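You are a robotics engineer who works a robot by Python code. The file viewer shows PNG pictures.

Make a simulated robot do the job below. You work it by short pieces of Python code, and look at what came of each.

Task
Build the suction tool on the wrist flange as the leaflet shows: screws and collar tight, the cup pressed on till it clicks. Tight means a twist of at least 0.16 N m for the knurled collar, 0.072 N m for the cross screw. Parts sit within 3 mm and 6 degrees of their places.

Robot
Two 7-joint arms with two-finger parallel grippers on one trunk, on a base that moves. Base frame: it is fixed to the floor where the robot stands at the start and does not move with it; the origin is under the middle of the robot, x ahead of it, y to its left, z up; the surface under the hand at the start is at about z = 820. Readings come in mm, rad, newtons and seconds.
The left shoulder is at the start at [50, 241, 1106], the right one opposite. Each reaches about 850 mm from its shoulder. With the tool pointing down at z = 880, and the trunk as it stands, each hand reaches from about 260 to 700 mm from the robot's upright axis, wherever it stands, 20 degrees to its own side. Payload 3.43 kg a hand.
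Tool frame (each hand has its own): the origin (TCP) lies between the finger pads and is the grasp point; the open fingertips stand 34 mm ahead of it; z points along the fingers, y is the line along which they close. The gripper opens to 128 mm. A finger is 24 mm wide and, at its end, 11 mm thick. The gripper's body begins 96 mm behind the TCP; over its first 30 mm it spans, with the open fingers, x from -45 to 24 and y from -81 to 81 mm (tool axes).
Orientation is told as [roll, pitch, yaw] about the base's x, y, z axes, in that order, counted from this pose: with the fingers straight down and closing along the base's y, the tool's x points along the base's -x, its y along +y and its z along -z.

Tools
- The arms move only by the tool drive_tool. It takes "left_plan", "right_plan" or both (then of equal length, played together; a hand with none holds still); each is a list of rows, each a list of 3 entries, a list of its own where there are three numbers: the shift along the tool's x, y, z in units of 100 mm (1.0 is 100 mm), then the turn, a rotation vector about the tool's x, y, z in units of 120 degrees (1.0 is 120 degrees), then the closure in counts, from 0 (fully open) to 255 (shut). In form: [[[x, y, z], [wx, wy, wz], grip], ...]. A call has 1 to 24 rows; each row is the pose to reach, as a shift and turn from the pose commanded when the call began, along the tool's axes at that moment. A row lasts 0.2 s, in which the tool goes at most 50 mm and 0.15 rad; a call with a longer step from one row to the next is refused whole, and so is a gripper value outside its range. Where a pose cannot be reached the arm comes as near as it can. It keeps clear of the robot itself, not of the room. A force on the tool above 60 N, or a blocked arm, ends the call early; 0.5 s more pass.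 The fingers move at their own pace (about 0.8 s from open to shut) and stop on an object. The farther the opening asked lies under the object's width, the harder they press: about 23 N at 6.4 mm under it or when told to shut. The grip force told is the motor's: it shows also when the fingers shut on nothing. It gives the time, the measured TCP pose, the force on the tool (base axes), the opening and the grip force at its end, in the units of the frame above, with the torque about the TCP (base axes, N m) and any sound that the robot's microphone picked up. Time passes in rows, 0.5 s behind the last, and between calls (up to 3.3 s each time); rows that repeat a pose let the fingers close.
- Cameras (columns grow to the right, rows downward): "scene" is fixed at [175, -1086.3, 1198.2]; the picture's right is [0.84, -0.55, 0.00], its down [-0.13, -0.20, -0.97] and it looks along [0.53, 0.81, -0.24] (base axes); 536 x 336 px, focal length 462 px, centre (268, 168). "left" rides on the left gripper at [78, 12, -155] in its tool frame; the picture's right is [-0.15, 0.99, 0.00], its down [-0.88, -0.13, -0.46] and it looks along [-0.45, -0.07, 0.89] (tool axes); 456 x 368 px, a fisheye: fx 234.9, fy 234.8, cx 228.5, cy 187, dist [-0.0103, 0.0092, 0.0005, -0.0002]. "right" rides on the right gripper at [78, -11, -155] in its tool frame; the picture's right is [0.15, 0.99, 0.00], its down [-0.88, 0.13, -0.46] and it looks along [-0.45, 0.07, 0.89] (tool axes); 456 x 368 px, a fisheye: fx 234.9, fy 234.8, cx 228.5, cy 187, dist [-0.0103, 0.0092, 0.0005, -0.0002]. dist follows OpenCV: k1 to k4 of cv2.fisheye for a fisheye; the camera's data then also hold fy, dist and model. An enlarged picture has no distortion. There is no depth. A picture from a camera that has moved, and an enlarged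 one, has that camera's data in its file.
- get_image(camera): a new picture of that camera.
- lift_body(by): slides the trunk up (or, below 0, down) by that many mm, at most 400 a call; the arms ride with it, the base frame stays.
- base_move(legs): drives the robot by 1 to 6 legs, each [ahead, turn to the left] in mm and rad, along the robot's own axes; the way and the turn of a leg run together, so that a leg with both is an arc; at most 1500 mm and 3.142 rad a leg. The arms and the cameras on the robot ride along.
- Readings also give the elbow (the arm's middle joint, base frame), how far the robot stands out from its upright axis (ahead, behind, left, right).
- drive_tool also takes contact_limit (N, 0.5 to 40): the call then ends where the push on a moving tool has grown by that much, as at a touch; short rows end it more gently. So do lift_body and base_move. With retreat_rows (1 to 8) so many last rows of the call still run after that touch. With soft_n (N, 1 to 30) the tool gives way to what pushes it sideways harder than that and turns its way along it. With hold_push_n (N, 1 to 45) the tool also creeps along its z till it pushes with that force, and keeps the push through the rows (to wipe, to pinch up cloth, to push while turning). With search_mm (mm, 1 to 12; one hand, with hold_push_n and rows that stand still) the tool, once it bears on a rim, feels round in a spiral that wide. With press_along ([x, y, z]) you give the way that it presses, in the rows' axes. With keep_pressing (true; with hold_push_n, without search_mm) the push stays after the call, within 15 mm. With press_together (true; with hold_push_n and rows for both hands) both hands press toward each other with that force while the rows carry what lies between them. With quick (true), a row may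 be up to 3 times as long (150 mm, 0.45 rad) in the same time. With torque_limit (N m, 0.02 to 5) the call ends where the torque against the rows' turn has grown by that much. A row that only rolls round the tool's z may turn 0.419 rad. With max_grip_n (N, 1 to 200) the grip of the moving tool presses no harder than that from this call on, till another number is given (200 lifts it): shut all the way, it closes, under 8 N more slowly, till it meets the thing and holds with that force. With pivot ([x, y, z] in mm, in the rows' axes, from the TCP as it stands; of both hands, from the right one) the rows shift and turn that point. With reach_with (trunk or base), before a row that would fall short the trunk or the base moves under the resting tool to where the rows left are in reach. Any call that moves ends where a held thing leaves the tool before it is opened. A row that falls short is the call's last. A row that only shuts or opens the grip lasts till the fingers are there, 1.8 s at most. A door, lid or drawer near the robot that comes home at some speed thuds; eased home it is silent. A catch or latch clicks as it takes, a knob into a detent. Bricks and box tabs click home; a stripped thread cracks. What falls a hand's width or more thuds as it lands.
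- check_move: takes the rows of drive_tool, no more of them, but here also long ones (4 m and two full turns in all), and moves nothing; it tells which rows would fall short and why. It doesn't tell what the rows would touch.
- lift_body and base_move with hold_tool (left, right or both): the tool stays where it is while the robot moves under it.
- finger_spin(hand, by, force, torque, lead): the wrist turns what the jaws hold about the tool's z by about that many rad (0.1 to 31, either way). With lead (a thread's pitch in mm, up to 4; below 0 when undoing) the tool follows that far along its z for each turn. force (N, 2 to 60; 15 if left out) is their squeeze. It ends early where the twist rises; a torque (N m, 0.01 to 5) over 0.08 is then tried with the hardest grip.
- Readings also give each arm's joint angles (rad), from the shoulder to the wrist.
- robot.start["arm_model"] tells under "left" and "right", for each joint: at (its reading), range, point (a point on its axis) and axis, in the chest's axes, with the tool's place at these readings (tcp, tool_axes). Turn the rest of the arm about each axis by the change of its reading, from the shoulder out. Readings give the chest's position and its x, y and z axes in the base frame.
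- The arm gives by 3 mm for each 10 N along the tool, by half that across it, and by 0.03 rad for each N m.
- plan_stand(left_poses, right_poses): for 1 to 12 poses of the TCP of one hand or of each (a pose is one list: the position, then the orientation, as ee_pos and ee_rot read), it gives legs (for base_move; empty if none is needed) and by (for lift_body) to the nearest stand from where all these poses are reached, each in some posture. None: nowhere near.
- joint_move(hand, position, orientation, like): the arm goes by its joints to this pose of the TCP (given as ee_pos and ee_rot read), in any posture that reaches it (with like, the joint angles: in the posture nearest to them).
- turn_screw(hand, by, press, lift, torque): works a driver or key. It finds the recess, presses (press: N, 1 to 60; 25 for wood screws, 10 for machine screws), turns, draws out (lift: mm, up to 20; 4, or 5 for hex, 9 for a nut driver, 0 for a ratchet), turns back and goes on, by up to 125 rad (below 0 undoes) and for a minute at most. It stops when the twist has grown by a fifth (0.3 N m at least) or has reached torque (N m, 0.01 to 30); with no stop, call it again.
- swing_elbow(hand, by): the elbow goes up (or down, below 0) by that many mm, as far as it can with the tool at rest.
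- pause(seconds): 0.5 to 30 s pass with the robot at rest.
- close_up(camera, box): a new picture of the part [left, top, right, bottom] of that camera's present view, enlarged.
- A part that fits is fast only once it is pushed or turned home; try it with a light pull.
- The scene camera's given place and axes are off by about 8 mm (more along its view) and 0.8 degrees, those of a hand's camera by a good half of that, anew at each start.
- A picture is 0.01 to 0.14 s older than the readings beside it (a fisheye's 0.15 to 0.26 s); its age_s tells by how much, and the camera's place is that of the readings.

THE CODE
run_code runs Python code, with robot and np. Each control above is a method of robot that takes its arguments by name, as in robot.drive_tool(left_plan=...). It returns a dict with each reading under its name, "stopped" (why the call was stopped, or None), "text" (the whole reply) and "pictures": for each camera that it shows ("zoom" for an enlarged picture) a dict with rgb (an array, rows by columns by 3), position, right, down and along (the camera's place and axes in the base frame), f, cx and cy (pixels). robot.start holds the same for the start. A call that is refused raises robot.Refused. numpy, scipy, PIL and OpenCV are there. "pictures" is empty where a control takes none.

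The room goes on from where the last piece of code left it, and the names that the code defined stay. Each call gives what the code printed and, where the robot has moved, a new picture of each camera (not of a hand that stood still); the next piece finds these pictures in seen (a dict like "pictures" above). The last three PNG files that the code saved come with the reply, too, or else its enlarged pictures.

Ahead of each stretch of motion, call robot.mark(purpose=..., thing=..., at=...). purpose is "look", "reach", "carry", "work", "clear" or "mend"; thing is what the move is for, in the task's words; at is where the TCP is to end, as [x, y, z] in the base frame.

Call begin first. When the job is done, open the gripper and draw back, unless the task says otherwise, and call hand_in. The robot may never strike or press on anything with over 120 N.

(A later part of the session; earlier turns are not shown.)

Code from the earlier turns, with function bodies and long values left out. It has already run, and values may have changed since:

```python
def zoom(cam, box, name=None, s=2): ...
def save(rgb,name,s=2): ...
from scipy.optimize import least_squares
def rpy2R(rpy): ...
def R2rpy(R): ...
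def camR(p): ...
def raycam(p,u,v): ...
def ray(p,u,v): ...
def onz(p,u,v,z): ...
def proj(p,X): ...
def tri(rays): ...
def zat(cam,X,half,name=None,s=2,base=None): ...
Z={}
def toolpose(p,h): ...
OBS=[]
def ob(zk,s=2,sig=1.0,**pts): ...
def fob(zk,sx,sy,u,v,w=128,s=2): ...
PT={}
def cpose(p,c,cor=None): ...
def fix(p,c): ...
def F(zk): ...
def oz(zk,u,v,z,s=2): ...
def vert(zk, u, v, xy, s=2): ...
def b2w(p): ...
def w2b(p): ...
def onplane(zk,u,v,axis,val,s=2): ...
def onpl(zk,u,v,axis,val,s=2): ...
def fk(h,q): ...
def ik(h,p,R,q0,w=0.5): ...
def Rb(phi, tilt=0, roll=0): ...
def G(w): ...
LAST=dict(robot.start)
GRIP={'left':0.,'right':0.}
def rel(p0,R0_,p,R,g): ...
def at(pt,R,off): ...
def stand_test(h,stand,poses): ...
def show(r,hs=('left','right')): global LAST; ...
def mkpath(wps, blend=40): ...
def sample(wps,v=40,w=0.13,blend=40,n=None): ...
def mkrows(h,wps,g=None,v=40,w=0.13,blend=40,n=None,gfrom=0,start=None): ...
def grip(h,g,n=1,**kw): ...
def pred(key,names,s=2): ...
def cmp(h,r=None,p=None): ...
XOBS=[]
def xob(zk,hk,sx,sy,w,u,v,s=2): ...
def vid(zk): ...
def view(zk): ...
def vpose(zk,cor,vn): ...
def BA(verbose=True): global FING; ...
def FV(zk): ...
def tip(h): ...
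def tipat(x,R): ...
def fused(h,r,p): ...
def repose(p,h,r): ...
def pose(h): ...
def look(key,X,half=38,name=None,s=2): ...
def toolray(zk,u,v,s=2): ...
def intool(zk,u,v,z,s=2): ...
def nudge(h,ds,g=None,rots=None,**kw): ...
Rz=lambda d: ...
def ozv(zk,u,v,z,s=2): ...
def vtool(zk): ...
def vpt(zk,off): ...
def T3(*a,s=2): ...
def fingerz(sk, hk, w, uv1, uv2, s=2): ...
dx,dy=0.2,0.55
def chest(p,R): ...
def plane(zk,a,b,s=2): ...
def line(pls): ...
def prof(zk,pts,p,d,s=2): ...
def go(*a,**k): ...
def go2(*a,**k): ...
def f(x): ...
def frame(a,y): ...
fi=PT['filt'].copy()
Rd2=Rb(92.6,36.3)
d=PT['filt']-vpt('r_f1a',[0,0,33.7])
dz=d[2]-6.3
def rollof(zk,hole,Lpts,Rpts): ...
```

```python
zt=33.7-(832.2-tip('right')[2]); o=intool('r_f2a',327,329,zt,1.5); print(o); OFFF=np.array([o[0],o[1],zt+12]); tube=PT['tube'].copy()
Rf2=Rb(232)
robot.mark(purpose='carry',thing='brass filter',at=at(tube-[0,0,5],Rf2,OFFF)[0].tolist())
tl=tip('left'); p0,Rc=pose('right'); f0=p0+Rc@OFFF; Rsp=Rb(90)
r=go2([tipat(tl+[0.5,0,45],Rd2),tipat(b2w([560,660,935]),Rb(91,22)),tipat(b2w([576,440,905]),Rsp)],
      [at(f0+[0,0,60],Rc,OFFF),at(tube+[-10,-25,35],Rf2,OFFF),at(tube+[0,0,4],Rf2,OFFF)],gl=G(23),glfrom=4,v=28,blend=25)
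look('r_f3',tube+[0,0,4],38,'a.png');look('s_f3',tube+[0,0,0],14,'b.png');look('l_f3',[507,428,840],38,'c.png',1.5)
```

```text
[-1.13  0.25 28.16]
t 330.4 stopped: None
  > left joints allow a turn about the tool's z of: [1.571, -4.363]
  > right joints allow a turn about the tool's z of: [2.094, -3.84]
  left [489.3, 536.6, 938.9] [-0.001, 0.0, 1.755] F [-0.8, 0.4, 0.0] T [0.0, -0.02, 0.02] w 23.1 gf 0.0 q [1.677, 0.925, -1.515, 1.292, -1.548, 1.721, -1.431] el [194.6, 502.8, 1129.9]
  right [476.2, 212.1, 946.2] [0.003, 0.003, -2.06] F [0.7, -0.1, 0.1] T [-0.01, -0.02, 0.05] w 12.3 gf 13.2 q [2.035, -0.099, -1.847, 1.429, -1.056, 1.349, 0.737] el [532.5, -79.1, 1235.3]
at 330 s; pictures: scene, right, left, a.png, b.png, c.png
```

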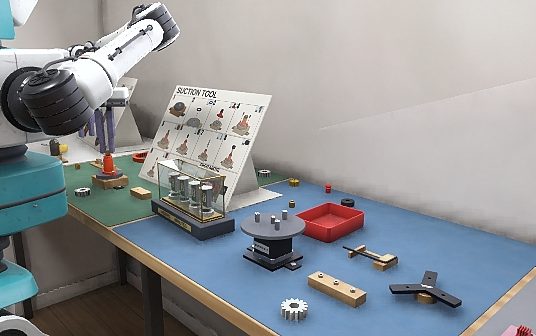

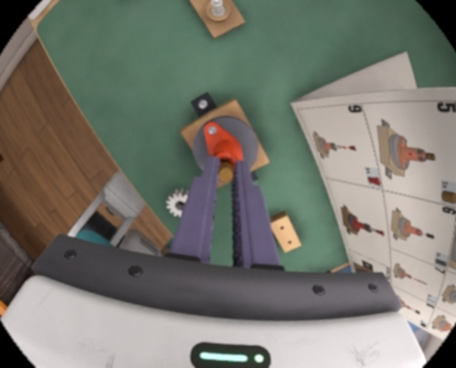

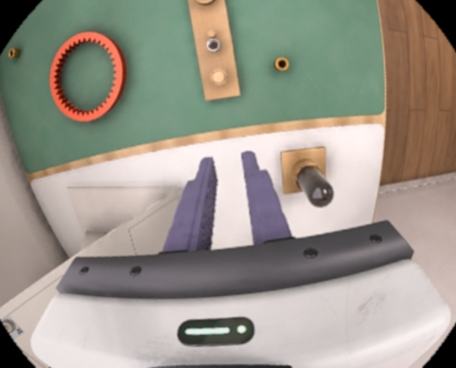

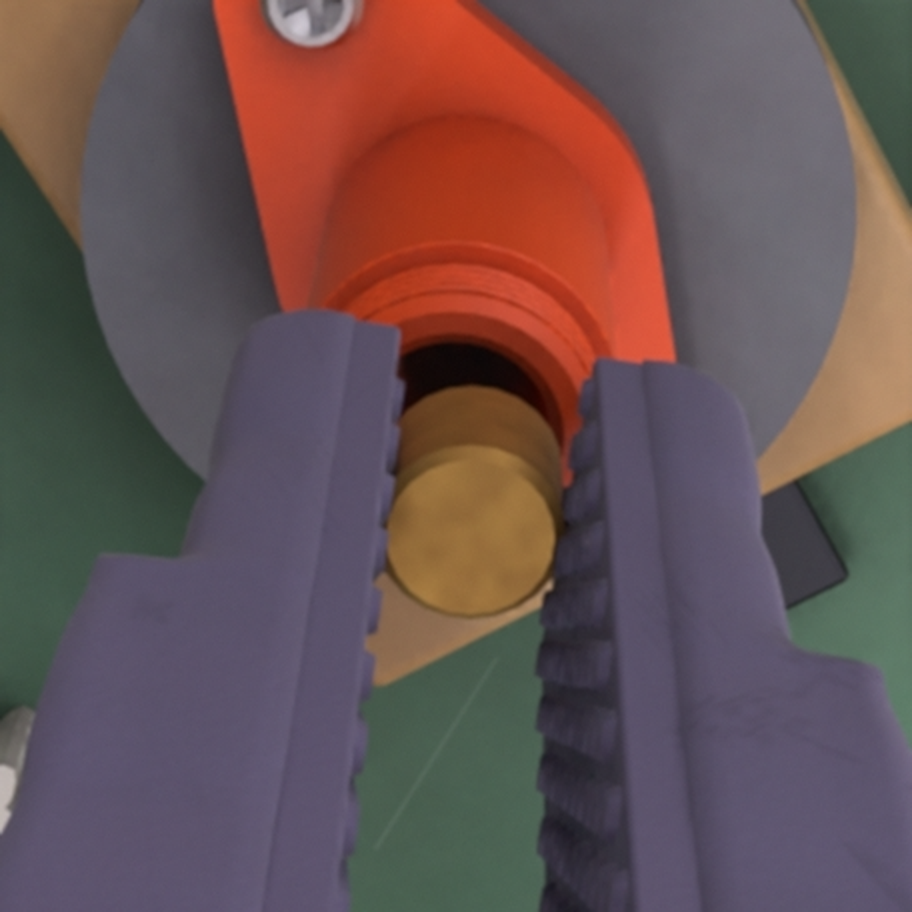

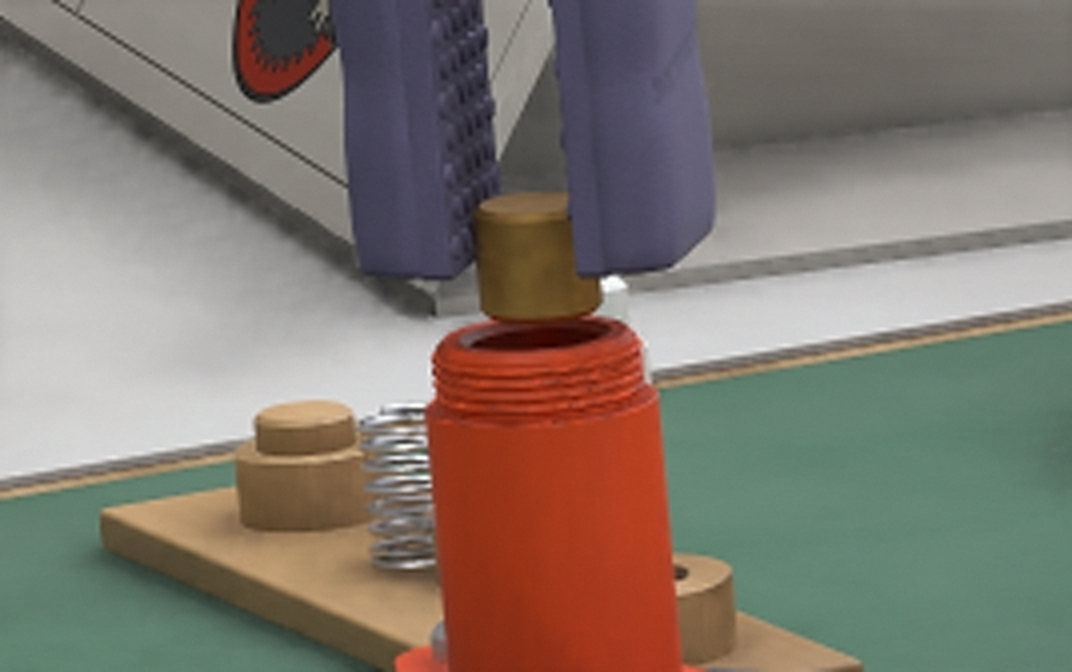

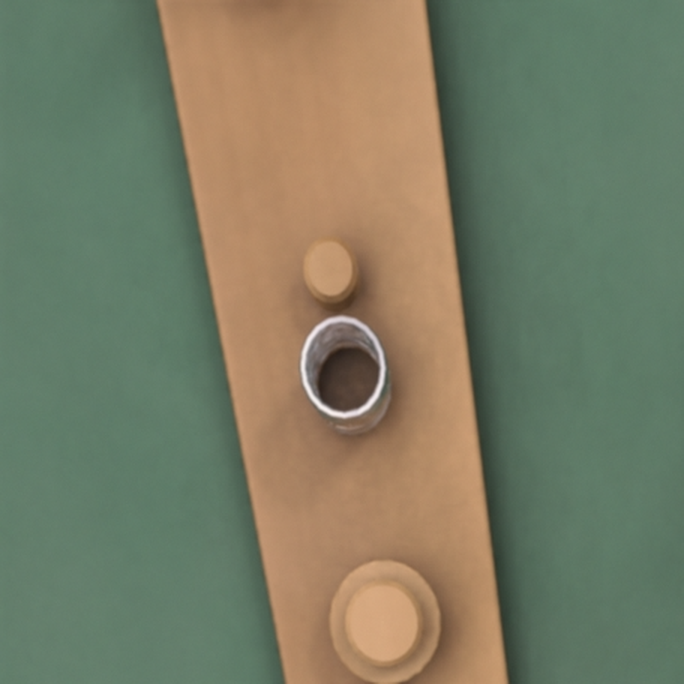

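```python
def circ(zk,pts,z,rad=None,s=2):
    P=np.array([ozv(zk,u,v,z,s)[:2] for u,v in pts]); A=np.c_[2*P,np.ones(len(P))]; k=np.linalg.lstsq(A,(P**2).sum(1),rcond=None)[0]; r0=np.sqrt(k[2]+k[:2]@k[:2])
    c=k[:2] if rad is None else least_squares(lambda c:np.linalg.norm(P-c,axis=1)-rad,k[:2]).x
    return np.r_[c,z],round(float(r0),2)
def vert(zk,u,v,xy,s=2):
    o,d=ray(FV(zk),u/s,v/s); dh=d[:2]; t=((np.array(xy[:2])-o[:2])@dh)/(dh@dh); X=o+t*d
    n=np.array([dh[1],-dh[0]])/np.linalg.norm(dh); return np.array([(X[:2]-np.array(xy[:2]))@n,X[2]])
a,b=vert('s_f3',533,207,tube),vert('s_f3',537,339,tube); print(a,b)
zf=vpt('r_f3',[0,0,zt])[2]; c,r0=circ('r_f3',[(400,322),(452,312),(520,334),(560,375),(577,420)],zf-(a[1]-b[1]),8.5)
d=c-ozv('r_f3',472,535,zf); print(c,r0,d)
assert np.hypot(*d[:2])<2.5
dx,dy=d[0],d[1]
r=nudge('right',[[dx,dy,-1],[dx,dy,-3],[dx,dy,-5],[dx,dy,-7],[dx,dy,-8.7]],contact_limit=3.5)
look('r_f4',tube+[0,0,4],38,'a.png',1.5);look('s_f4',tube+[0,0,0],14,'b.png',1.5)
```

```text
[  0.92 919.04] [  0.02 903.29]
[475.65 214.04 902.63] 9.83 [ -0.22   2.94 -15.75]
Traceback (most recent call last):
  File "code82", line 12, in <module>
    assert np.hypot(*d[:2])<2.5
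           ^^^^^^^^^^^^^^^^^^^^
AssertionError
at 330 s; pictures: none, as the robot has not moved
```

```python
c,r0=circ('r_f3',[(402,358),(455,341),(510,358),(545,400),(563,450)],zf-(a[1]-b[1])-1.1,7.4); d=c-ozv('r_f3',472,535,zf); print(c,r0,d)
assert np.hypot(*d[:2])<2.0
dx,dy=-0.65,1.1
r=nudge('right',[[dx,dy,-1],[dx,dy,-3],[dx,dy,-5],[dx,dy,-7],[dx,dy,-8.7]],contact_limit=3.5)
look('r_f4',tube+[0,0,4],38,'a.png',1.5);look('s_f4',tube+[0,0,0],14,'b.png',1.5)
```

```text
[475.15 212.33 901.53] 8.18 [ -0.72   1.23 -16.85]
t 331.7 stopped: None
  > right joints allow a turn about the tool's z of: [2.094, -3.84]
  right [475.3, 213.6, 938.8] [0.003, 0.003, -2.06] F [0.3, 0.1, -0.1] T [-0.02, 0.03, -0.01] w 12.3 gf 13.6 q [2.023, -0.103, -1.857, 1.433, -1.068, 1.335, 0.744] el [530.3, -73.7, 1238.0]
at 332 s; pictures: scene, right, a.png, b.png
```

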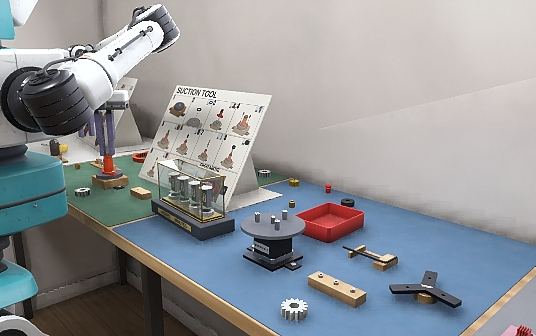

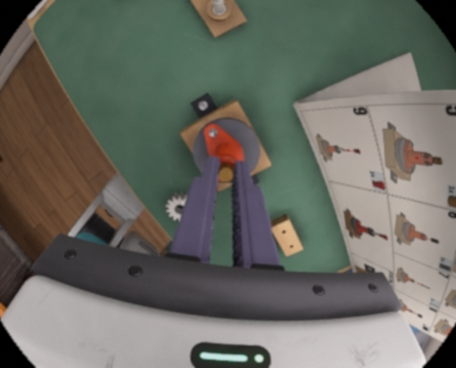

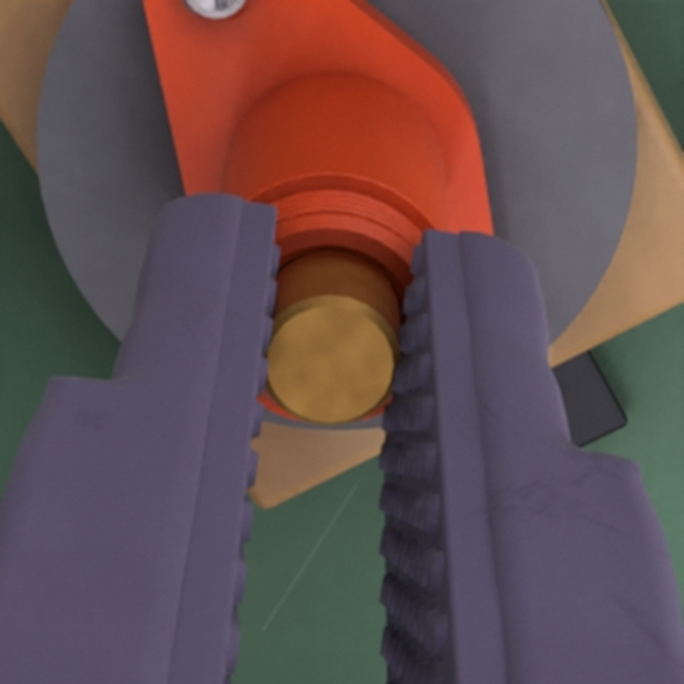

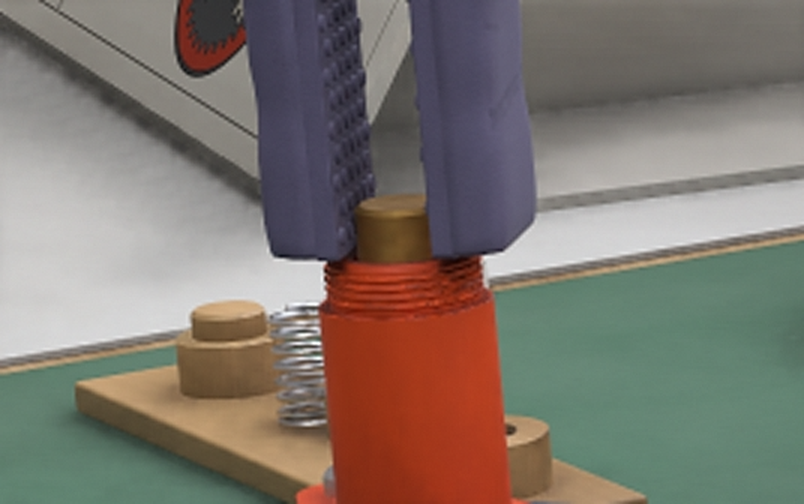

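```python
robot.mark(purpose='clear',thing='brass filter',at=[475,213,938])
p0,Rc=pose('right')
r=show(robot.drive_tool(right_plan=[rel(p0,Rc,p0-[0,0,1],Rc,255)]+[rel(p0,Rc,p0-[0,0,1],Rc,G(24))]*3),('right',)); GRIP['right']=G(24)
look('r_f5',tube+[0,0,0],38,'a.png');look('s_f5',tube+[0,0,0],14,'b.png',1.5)
```

```text
t 332.8 stopped: None
  > right joints allow a turn about the tool's z of: [2.094, -3.84]
  right [475.0, 213.5, 937.9] [0.003, 0.003, -2.06] F [0.1, 0.0, -0.3] T [-0.01, -0.01, 0.01] w 24.7 gf 0.0 q [2.021, -0.105, -1.857, 1.433, -1.068, 1.332, 0.745] el [531.5, -78.1, 1233.2]
   right_mean force [-0.22, -0.16, 0.09]
at 333 s; pictures: scene, right, a.png, b.png
```

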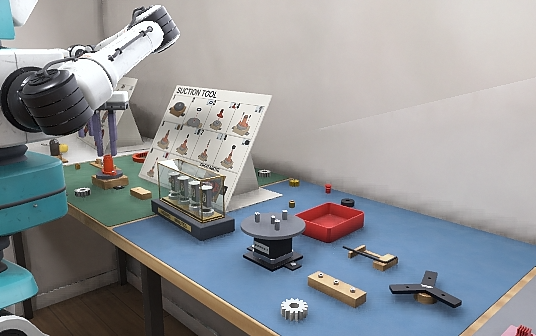

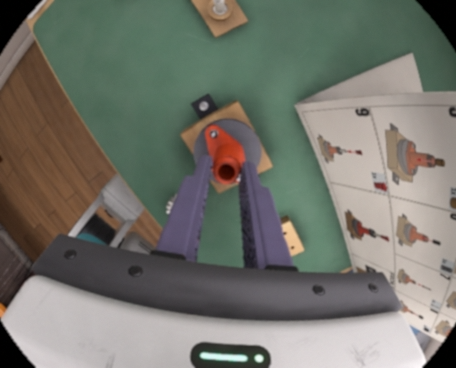

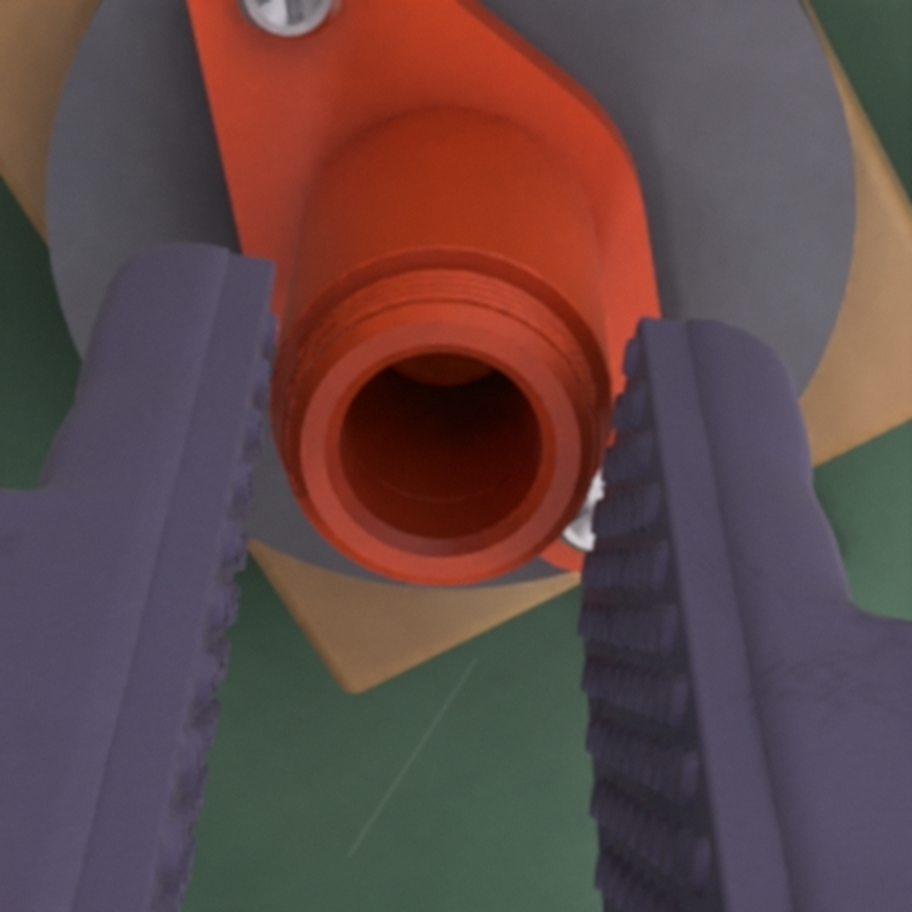

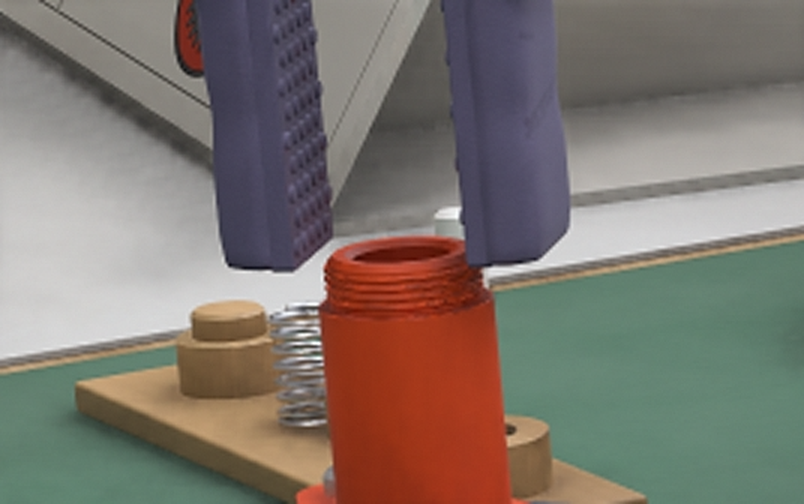

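```python
ob('r_f5',tube=(440,451));ob('l_f3',s=1.5,peg=(328,267),rpeg=(382,623))
BA(['tube','peg','rpeg','plg'])
tube=PT['tube'].copy()
print('filter top',[(z,np.linalg.norm(ozv('r_f5',443,386,z)[:2]-tube[:2]).round(1)) for z in (868,872,876)])
sp=ozv('l_f3',343.5,367,PT['peg'][2]+12.3,1.5); print(sp,ozv('l_r1',420,407,PT['peg'][2]+12.3))
col=ozv('s_cc',717,447,833); cup=ozv('s_cc',310,292,820.3); print(col,w2b(col),cup,w2b(cup))
Rc_=Rb(-15,11); tr=tip('right')
robot.mark(purpose='reach',thing='spring',at=[float(sp[0]),float(sp[1]),872])
r=go2([tipat([sp[0]-2,sp[1]+12,885],Rsp),tipat([sp[0],sp[1],855],Rsp)],
      [tipat(tr+[0,0,35],Rf2),tipat(b2w([540,-200,1010]),Rb(-80,3)),tipat(b2w([640,-440,1000]),Rb(-35,8)),tipat(col+[-14,0,45],Rc_),tipat(col+[-3,0,14],Rc_)],gr=G(46),grfrom=3,v=46,w=0.14,blend=60)
look('l_p1',sp,38,'a.png',1.5);look('s_p1',sp+[0,0,3],14,'b.png',1.5);look('r_c1',col,48,'c.png',1.5)
```

```text
scene [-3.21  1.51 -9.06] [-0.66 -0.41 -0.05] sd [1.66 1.68 1.81] [0.08 0.07 0.09]
left [ 0.4   2.33 -1.4 ] [ 0.2  -0.37  0.57] sd [0.38 0.46 0.47] [0.11 0.1  0.06]
right [ 2.61 -2.65  3.67] [ 0.06 -0.14 -0.65] sd [0.31 0.44 0.46] [0.12 0.08 0.06]
fing [11.68  0.8  33.64] cost 98.2
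big [('r_f1', -1, 3.4), ('l_t4', 'r_t4', 2.9), ('l_t4', 'r_t4', 3.2)]
plg [519.15 362.25 875.26] [0.37 0.42 0.63]
peg [510.36 411.2  833.26] [0.36 0.4  0.67]
rpeg [501.41 460.42 840.4 ] [0.36 0.42 0.74]
tube [474.95 212.17 903.66] [0.25 0.3  0.51]
filter top [(868, np.float64(9.4)), (872, np.float64(7.7)), (876, np.float64(6.1))]
[507.31 425.62 845.56] [507.51 426.05 845.56]
[ 918.13 -292.97  833.  ] [ 851.33 -451.68  833.  ] [ 942.66 -189.54  820.3 ] [ 893.88 -354.27  820.3 ]
t 337.5 stopped: None
  > left joints allow a turn about the tool's z of: [1.92, -4.014]
  > right joints allow a turn about the tool's z of: [5.76, -0.175]
  left [505.6, 424.9, 889.6] [-0.001, 0.0, 1.755] F [0.7, -1.2, -0.8] T [0.03, -0.01, -0.01] w 23.1 gf 0.2 q [1.581, 0.857, -1.525, 1.581, -1.564, 1.623, -1.077] el [215.8, 497.0, 1110.8]
  right [910.0, -293.0, 878.0] [0.0, -0.187, -0.087] F [0.2, 0.2, -1.1] T [-0.03, 0.01, 0.02] w 45.8 gf 0.1 q [1.695, 0.923, -1.822, 0.853, -1.491, 1.333, -2.716] el [575.5, -368.8, 1128.4]
at 337 s; pictures: scene, right, left, a.png, b.png, c.png
```

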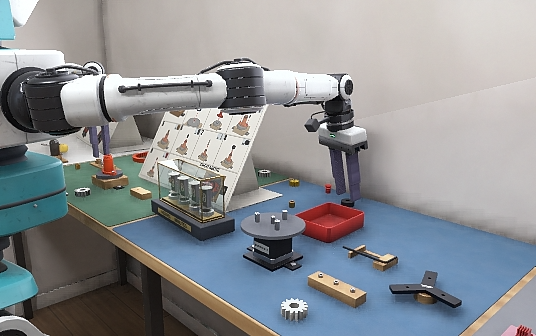

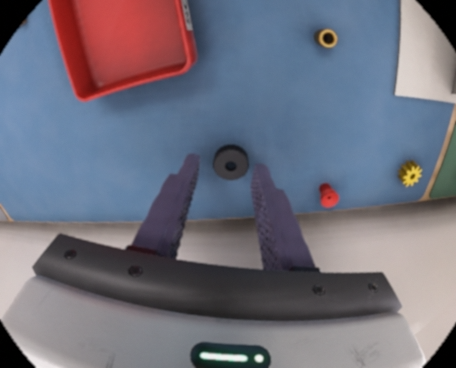

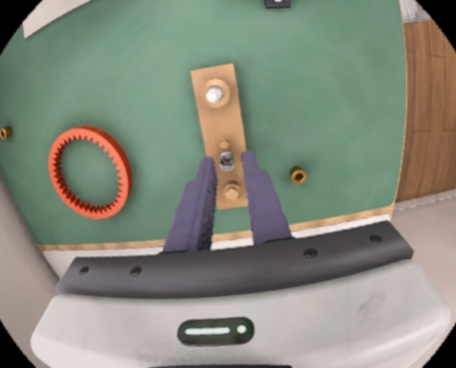

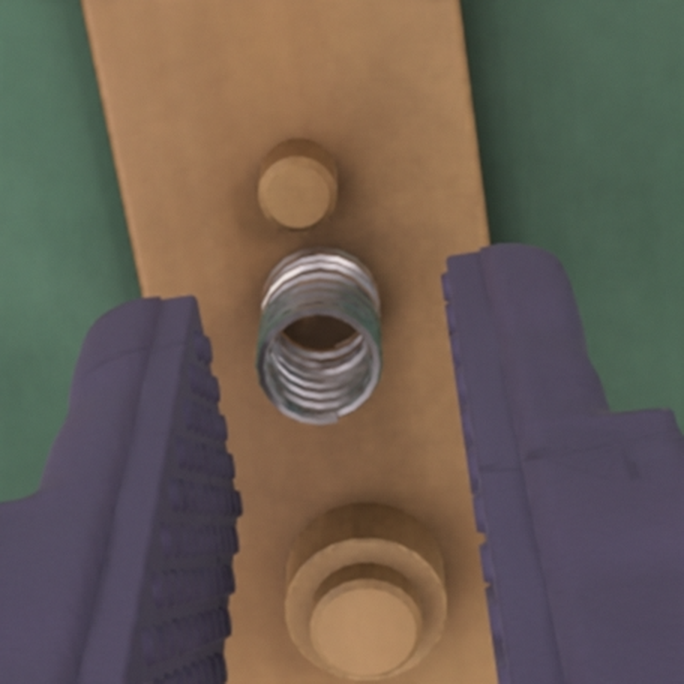

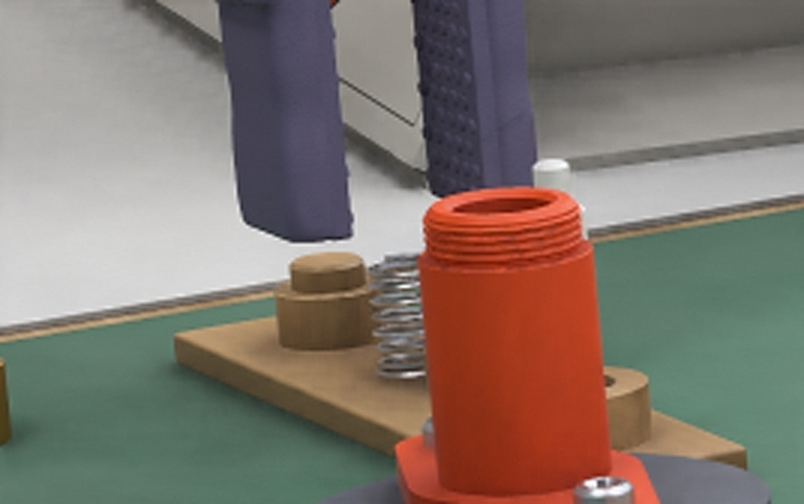

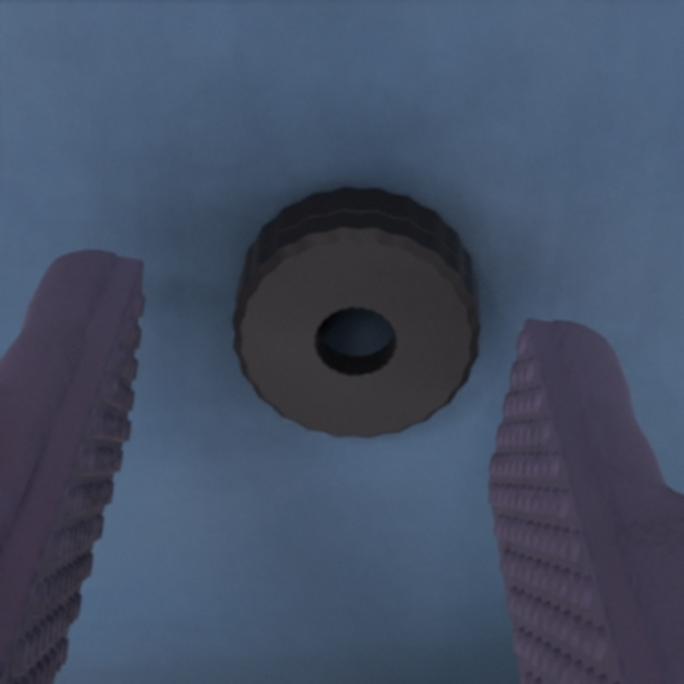

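```python
ob('l_p1',s=1.5,peg=(296.5,192),rpeg=(364,627),spr=(319,367));ob('l_f3',s=1.5,spr=(343.5,367));ob('l_r1',spr=(420,407));ob('s_st',spr=(451,361))
xob('s_p1','l_p1',1,1,23.1,353,238,1.5)
ob('r_c1',s=1.5,col=(356,341.5));ob('s_cc',col=(717,447))
look('r_c1b',cup+[0,0,10],32,'c.png')
BA(['spr','col'])
d=PT['spr']-vpt('l_p1',[0,0,33.7]); print(d); dz=d[2]-8
r=nudge('left',[[d[0],d[1],dz*.35],[d[0],d[1],dz*.75],[d[0],d[1],dz]])
look('l_p2',sp,38,'a.png',1.5);look('s_p2',sp+[0,0,3],14,'b.png',1.5);print(tip('left'))
```

```text
scene [-3.07  1.67 -7.81] [-0.66 -0.43 -0.02] sd [1.61 1.64 1.66] [0.08 0.07 0.09]
left [ 0.33  2.28 -1.42] [ 0.18 -0.36  0.57] sd [0.37 0.45 0.47] [0.11 0.1  0.06]
right [ 2.6  -2.68  3.68] [ 0.05 -0.13 -0.65] sd [0.31 0.44 0.46] [0.12 0.08 0.06]
fing [11.68  0.8  33.64] cost 103.3
big [('r_f1', -1, 3.4), ('l_t4', 'r_t4', 2.9), ('l_t4', 'r_t4', 3.2)]
spr [507.65 426.02 846.48] [0.32 0.37 0.62]
col [ 919.5  -290.59  831.83] [1.15 0.76 1.34]
[ 2.05  1.58 -9.39]
t 338.4 stopped: None
  > left joints allow a turn about the tool's z of: [1.92, -4.014]
  left [509.5, 426.8, 872.2] [-0.001, 0.0, 1.753] F [-1.2, 0.5, 0.2] T [0.01, 0.0, 0.01] w 23.1 gf 0.0 q [1.55, 0.85, -1.536, 1.567, -1.585, 1.588, -1.084] el [216.6, 496.2, 1103.1]
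[509.36 426.78 838.66]
at 338 s; pictures: scene, left, c.png, a.png, b.png
```

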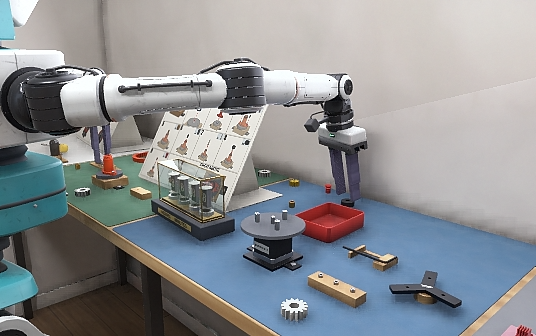

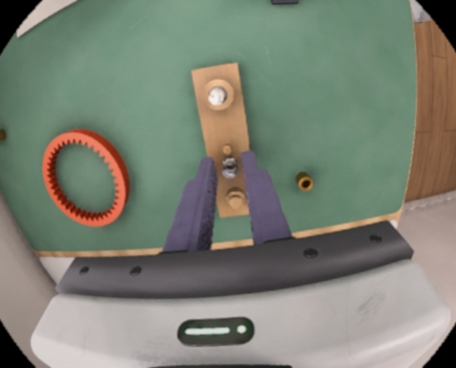

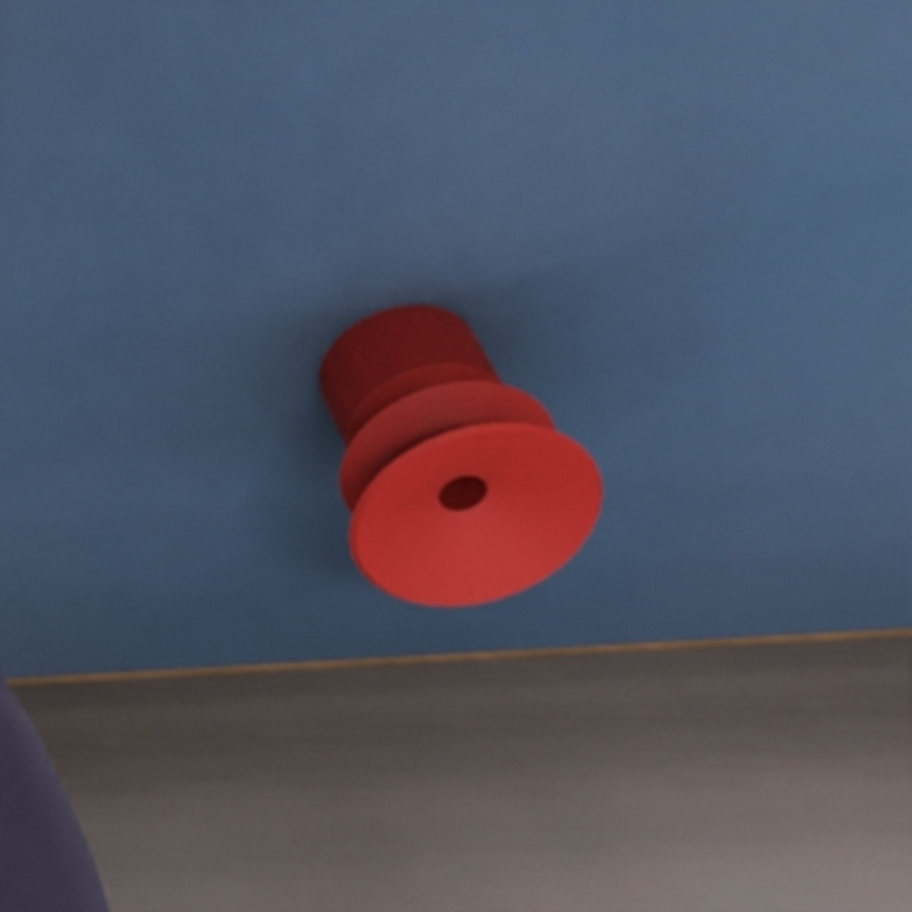

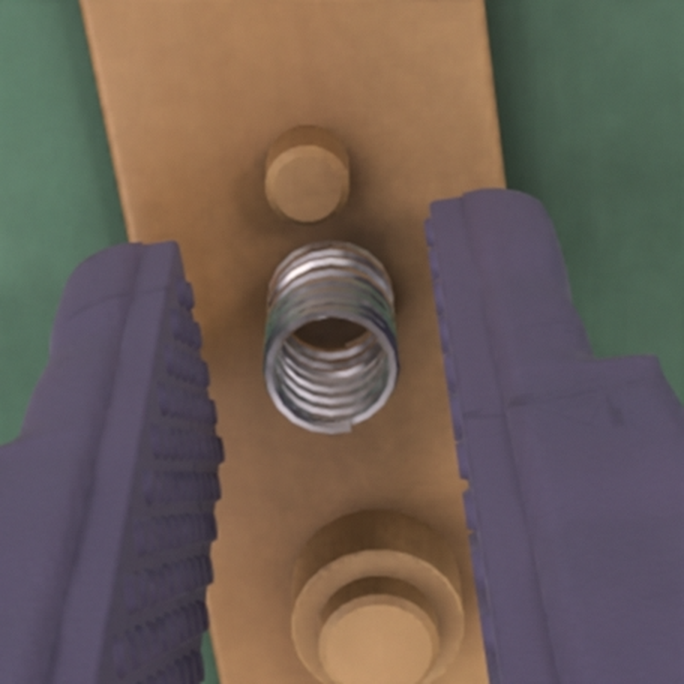

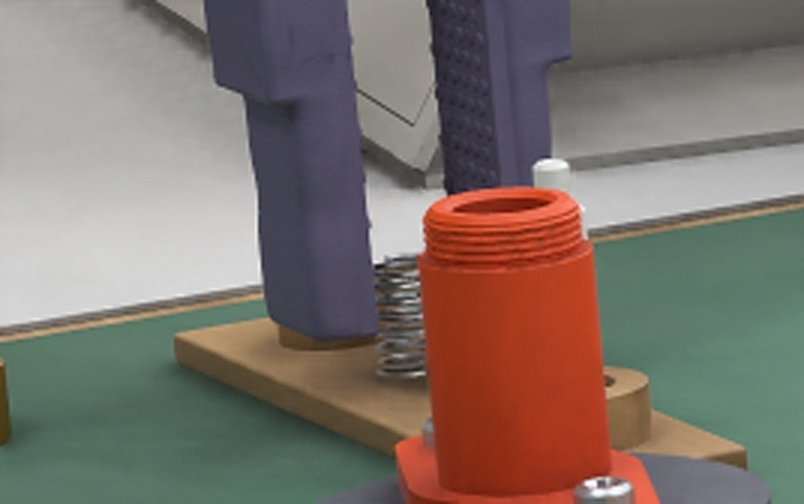

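```python
o=intool('l_p2',330,373,25.8,1.5); print(o)
r=grip('left',255,max_grip_n=9)
assert 10.5<r['left_gripper_width']<14
OFFP=np.array([o[0],0,25.8+20.8]); Rt=Rb(78)
robot.mark(purpose='carry',thing='spring',at=at(tube-[0,0,11],Rt,OFFP)[0].tolist())
p0,Rc=pose('left'); f0=p0+Rc@OFFP
r=go('left',[at(f0+[0,0,75],Rc,OFFP),at(tube+[4,25,32],Rt,OFFP),at(tube+[0,0,4.5],Rt,OFFP)],v=28,blend=25)
look('l_p3',tube+[0,0,8],38,'a.png');look('s_p3',tube+[0,0,5],14,'b.png')
```

```text
[-1.19  0.63 25.8 ]
t 339.8 stopped: None
  > left joints allow a turn about the tool's z of: [1.92, -4.014]
  left [509.4, 426.8, 872.3] [-0.003, 0.001, 1.748] F [-0.3, 0.8, 0.5] T [0.0, 0.01, 0.01] w 12.8 gf 7.6 q [1.55, 0.85, -1.536, 1.567, -1.585, 1.588, -1.091] el [216.6, 496.2, 1103.1]
   left_mean force [0.07, -0.07, 0.04]
t 342.8 stopped: None
  > left joints allow a turn about the tool's z of: [2.269, -3.665]
  left [474.7, 211.0, 954.7] [0.004, -0.004, 1.541] F [0.8, -1.0, 0.0] T [0.04, 0.0, -0.03] w 12.8 gf 7.3 q [1.73, 0.541, -1.473, 1.92, -1.381, 1.696, -0.616] el [296.7, 445.8, 1149.3]
at 343 s; pictures: scene, left, a.png, b.png
```

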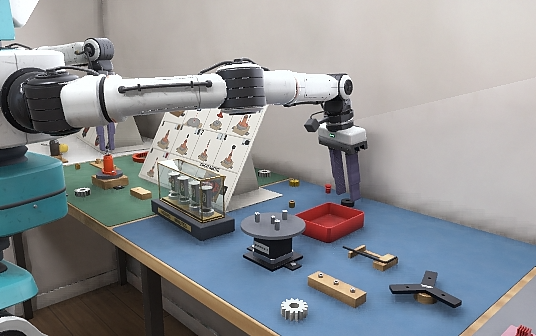

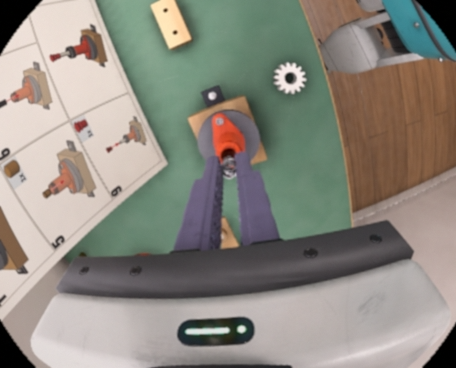

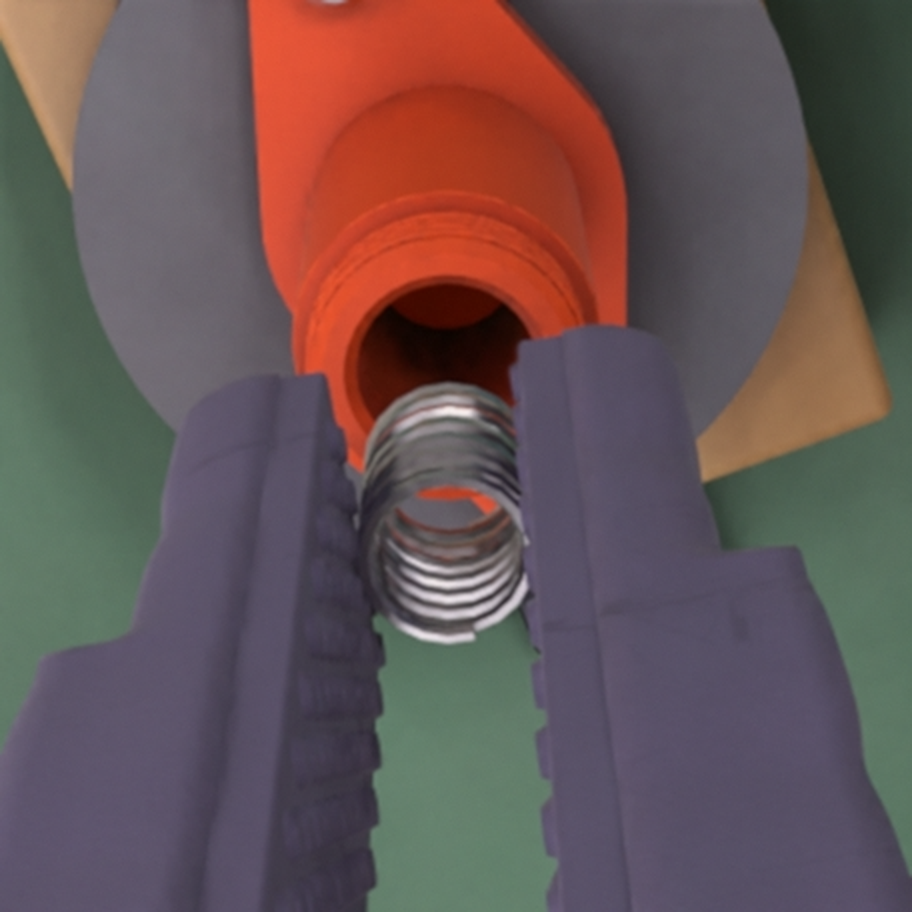

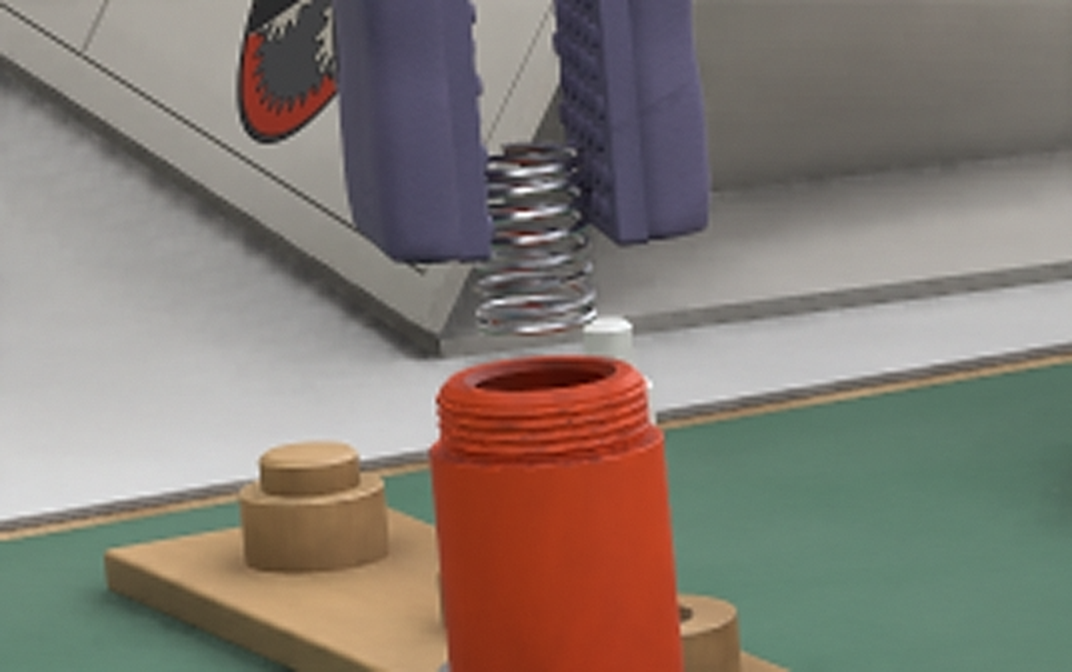

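```python
c,r0=circ('l_p3',[(343,380),(365,315),(445,275),(510,298),(535,335),(358,425)],903.6,8.5); uv=proj(FV('l_p3'),c)*2; print(c,r0,uv)
ob('l_p3',tube=tuple(uv),bFL=(891,415)); xob('s_p3','l_p3',1,1,12.8,489,259);xob('s_p3','l_p3',1,-1,12.8,619,246)
BA(['tube'])
tb=T3(('l_p3',*uv),('s_p3',543,377)); st=T3(('l_p3',447,560),('s_p3',524,155)); sb=T3(('l_p3',443,456),('s_p3',537,321)); print(tb,tb-st,tb-sb, intool('l_p3',447,560,25.8),intool('l_p3',443,456,46))
```

```text
[474.14 207.64 903.6 ] 8.13 [446.47 379.11]
scene [-4.01  1.71 -7.93] [-0.64 -0.4  -0.07] sd [1.6  1.63 1.67] [0.08 0.07 0.09]
left [ 0.22  2.05 -1.53] [ 0.11 -0.33  0.59] sd [0.36 0.45 0.46] [0.11 0.09 0.06]
right [ 2.67 -2.74  3.66] [ 0.03 -0.15 -0.65] sd [0.31 0.44 0.46] [0.12 0.08 0.06]
fing [11.68  0.81 33.66] cost 122.7
big [('r_f1', -1, 3.4), ('l_t4', 'r_t4', 2.8), ('l_t4', 'r_t4', 3.3)]
tube [474.91 212.12 903.77] [0.23 0.29 0.5 ]
[475.04 212.22 903.68] [ -1.1   -4.52 -25.58] [-1.01 -4.21 -5.79] [-1.15 -0.17 25.8 ] [-0.81 -0.38 46.  ]
at 343 s; pictures: none, as the robot has not moved
```

```python
r=nudge('left',[[-0.7,-2.9,-1.5],[-1.0,-4.1,-3.2]])
look('l_p4',tube+[0,0,8],38,'a.png');look('s_p4',tube+[0,0,5],14,'b.png')
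```

```text
t 343.6 stopped: None
  > left joints allow a turn about the tool's z of: [2.443, -3.665]
  left [473.8, 206.8, 950.6] [0.004, -0.004, 1.539] F [-0.6, 0.1, -0.7] T [-0.03, -0.01, 0.0] w 12.8 gf 7.4 q [1.723, 0.534, -1.477, 1.93, -1.384, 1.689, -0.602] el [295.7, 445.6, 1151.0]
at 344 s; pictures: scene, left, a.png, b.png
```

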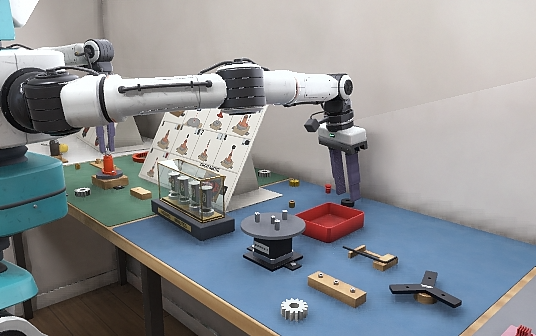

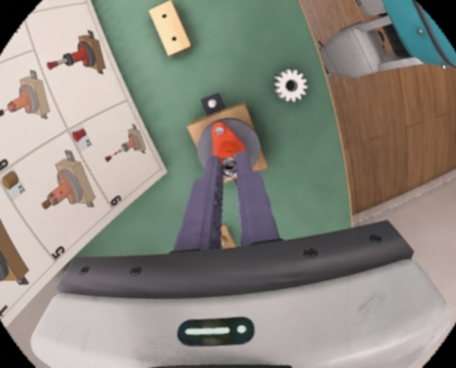

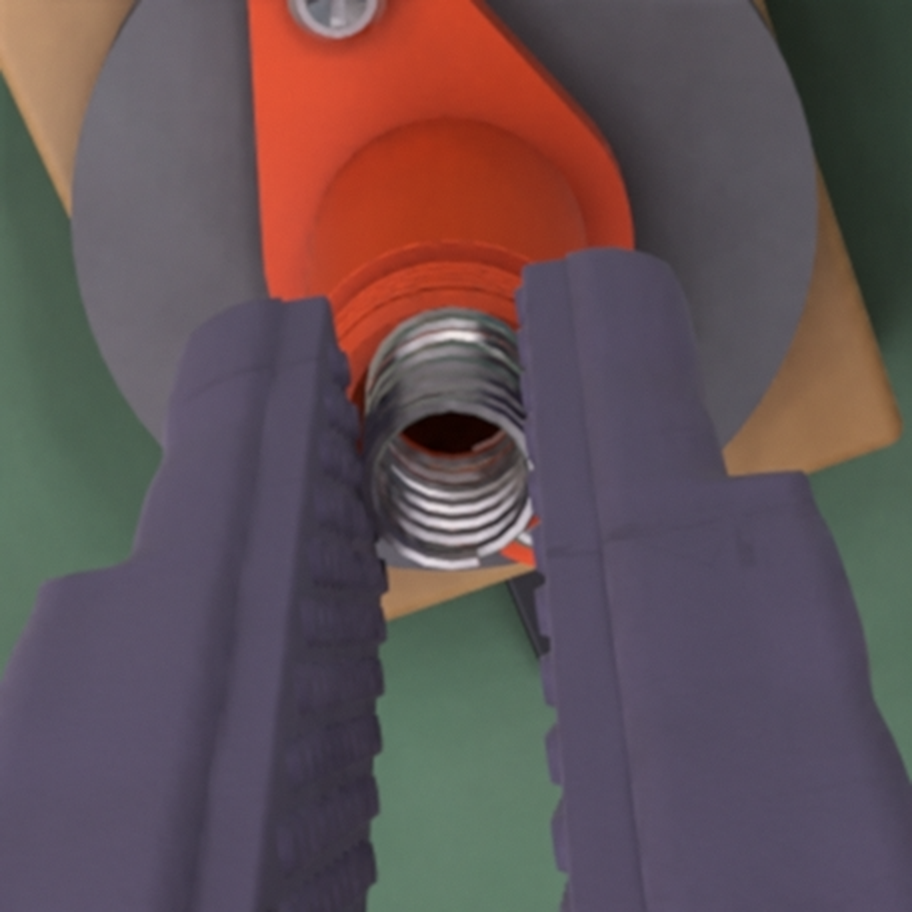

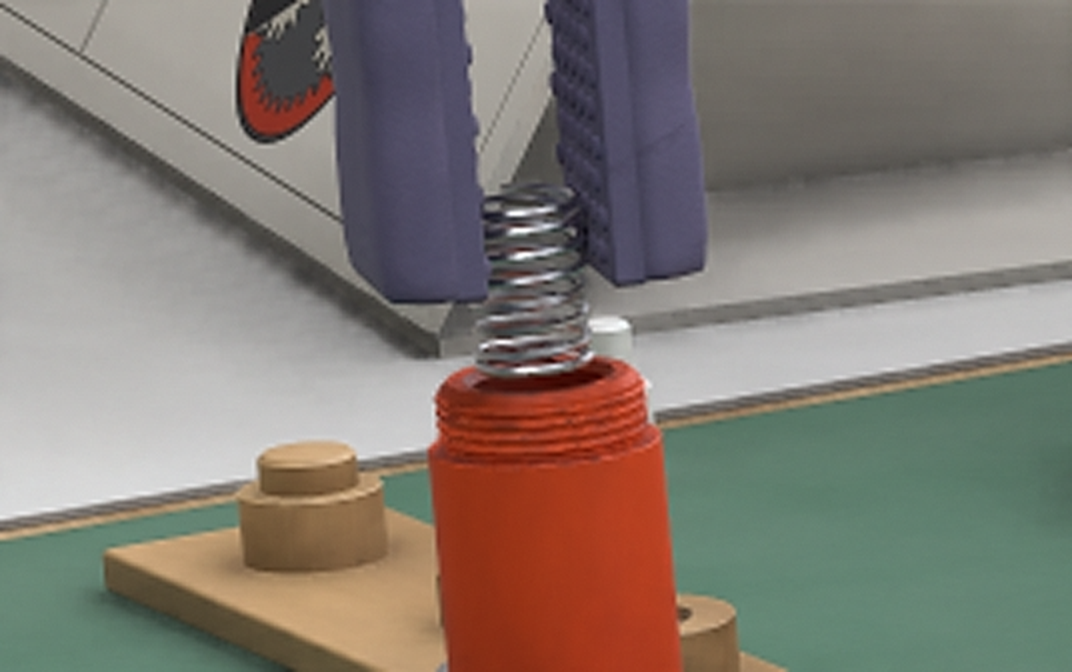

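```python
print(Z['l_p3']['age_s'],Z['l_p4']['age_s'],Z['s_p3']['age_s'])
look('l_p5',tube+[0,0,8],38,'a.png');look('s_p5',tube+[0,0,5],14,'b.png'); pred('l_p5',['tube','bFL']); print(Z['l_p5']['age_s'])
OBS[:]=[o for o in OBS if o[0]!='l_p3']; XOBS[:]=[o for o in XOBS if o[1]!='l_p3']
```

```text
0.242 0.242 0.08
l_p5 {'tube': (449.1, 426.2), 'bFL': (897.7, 437.3)}
0.242
at 344 s; pictures: a.png, b.png
```

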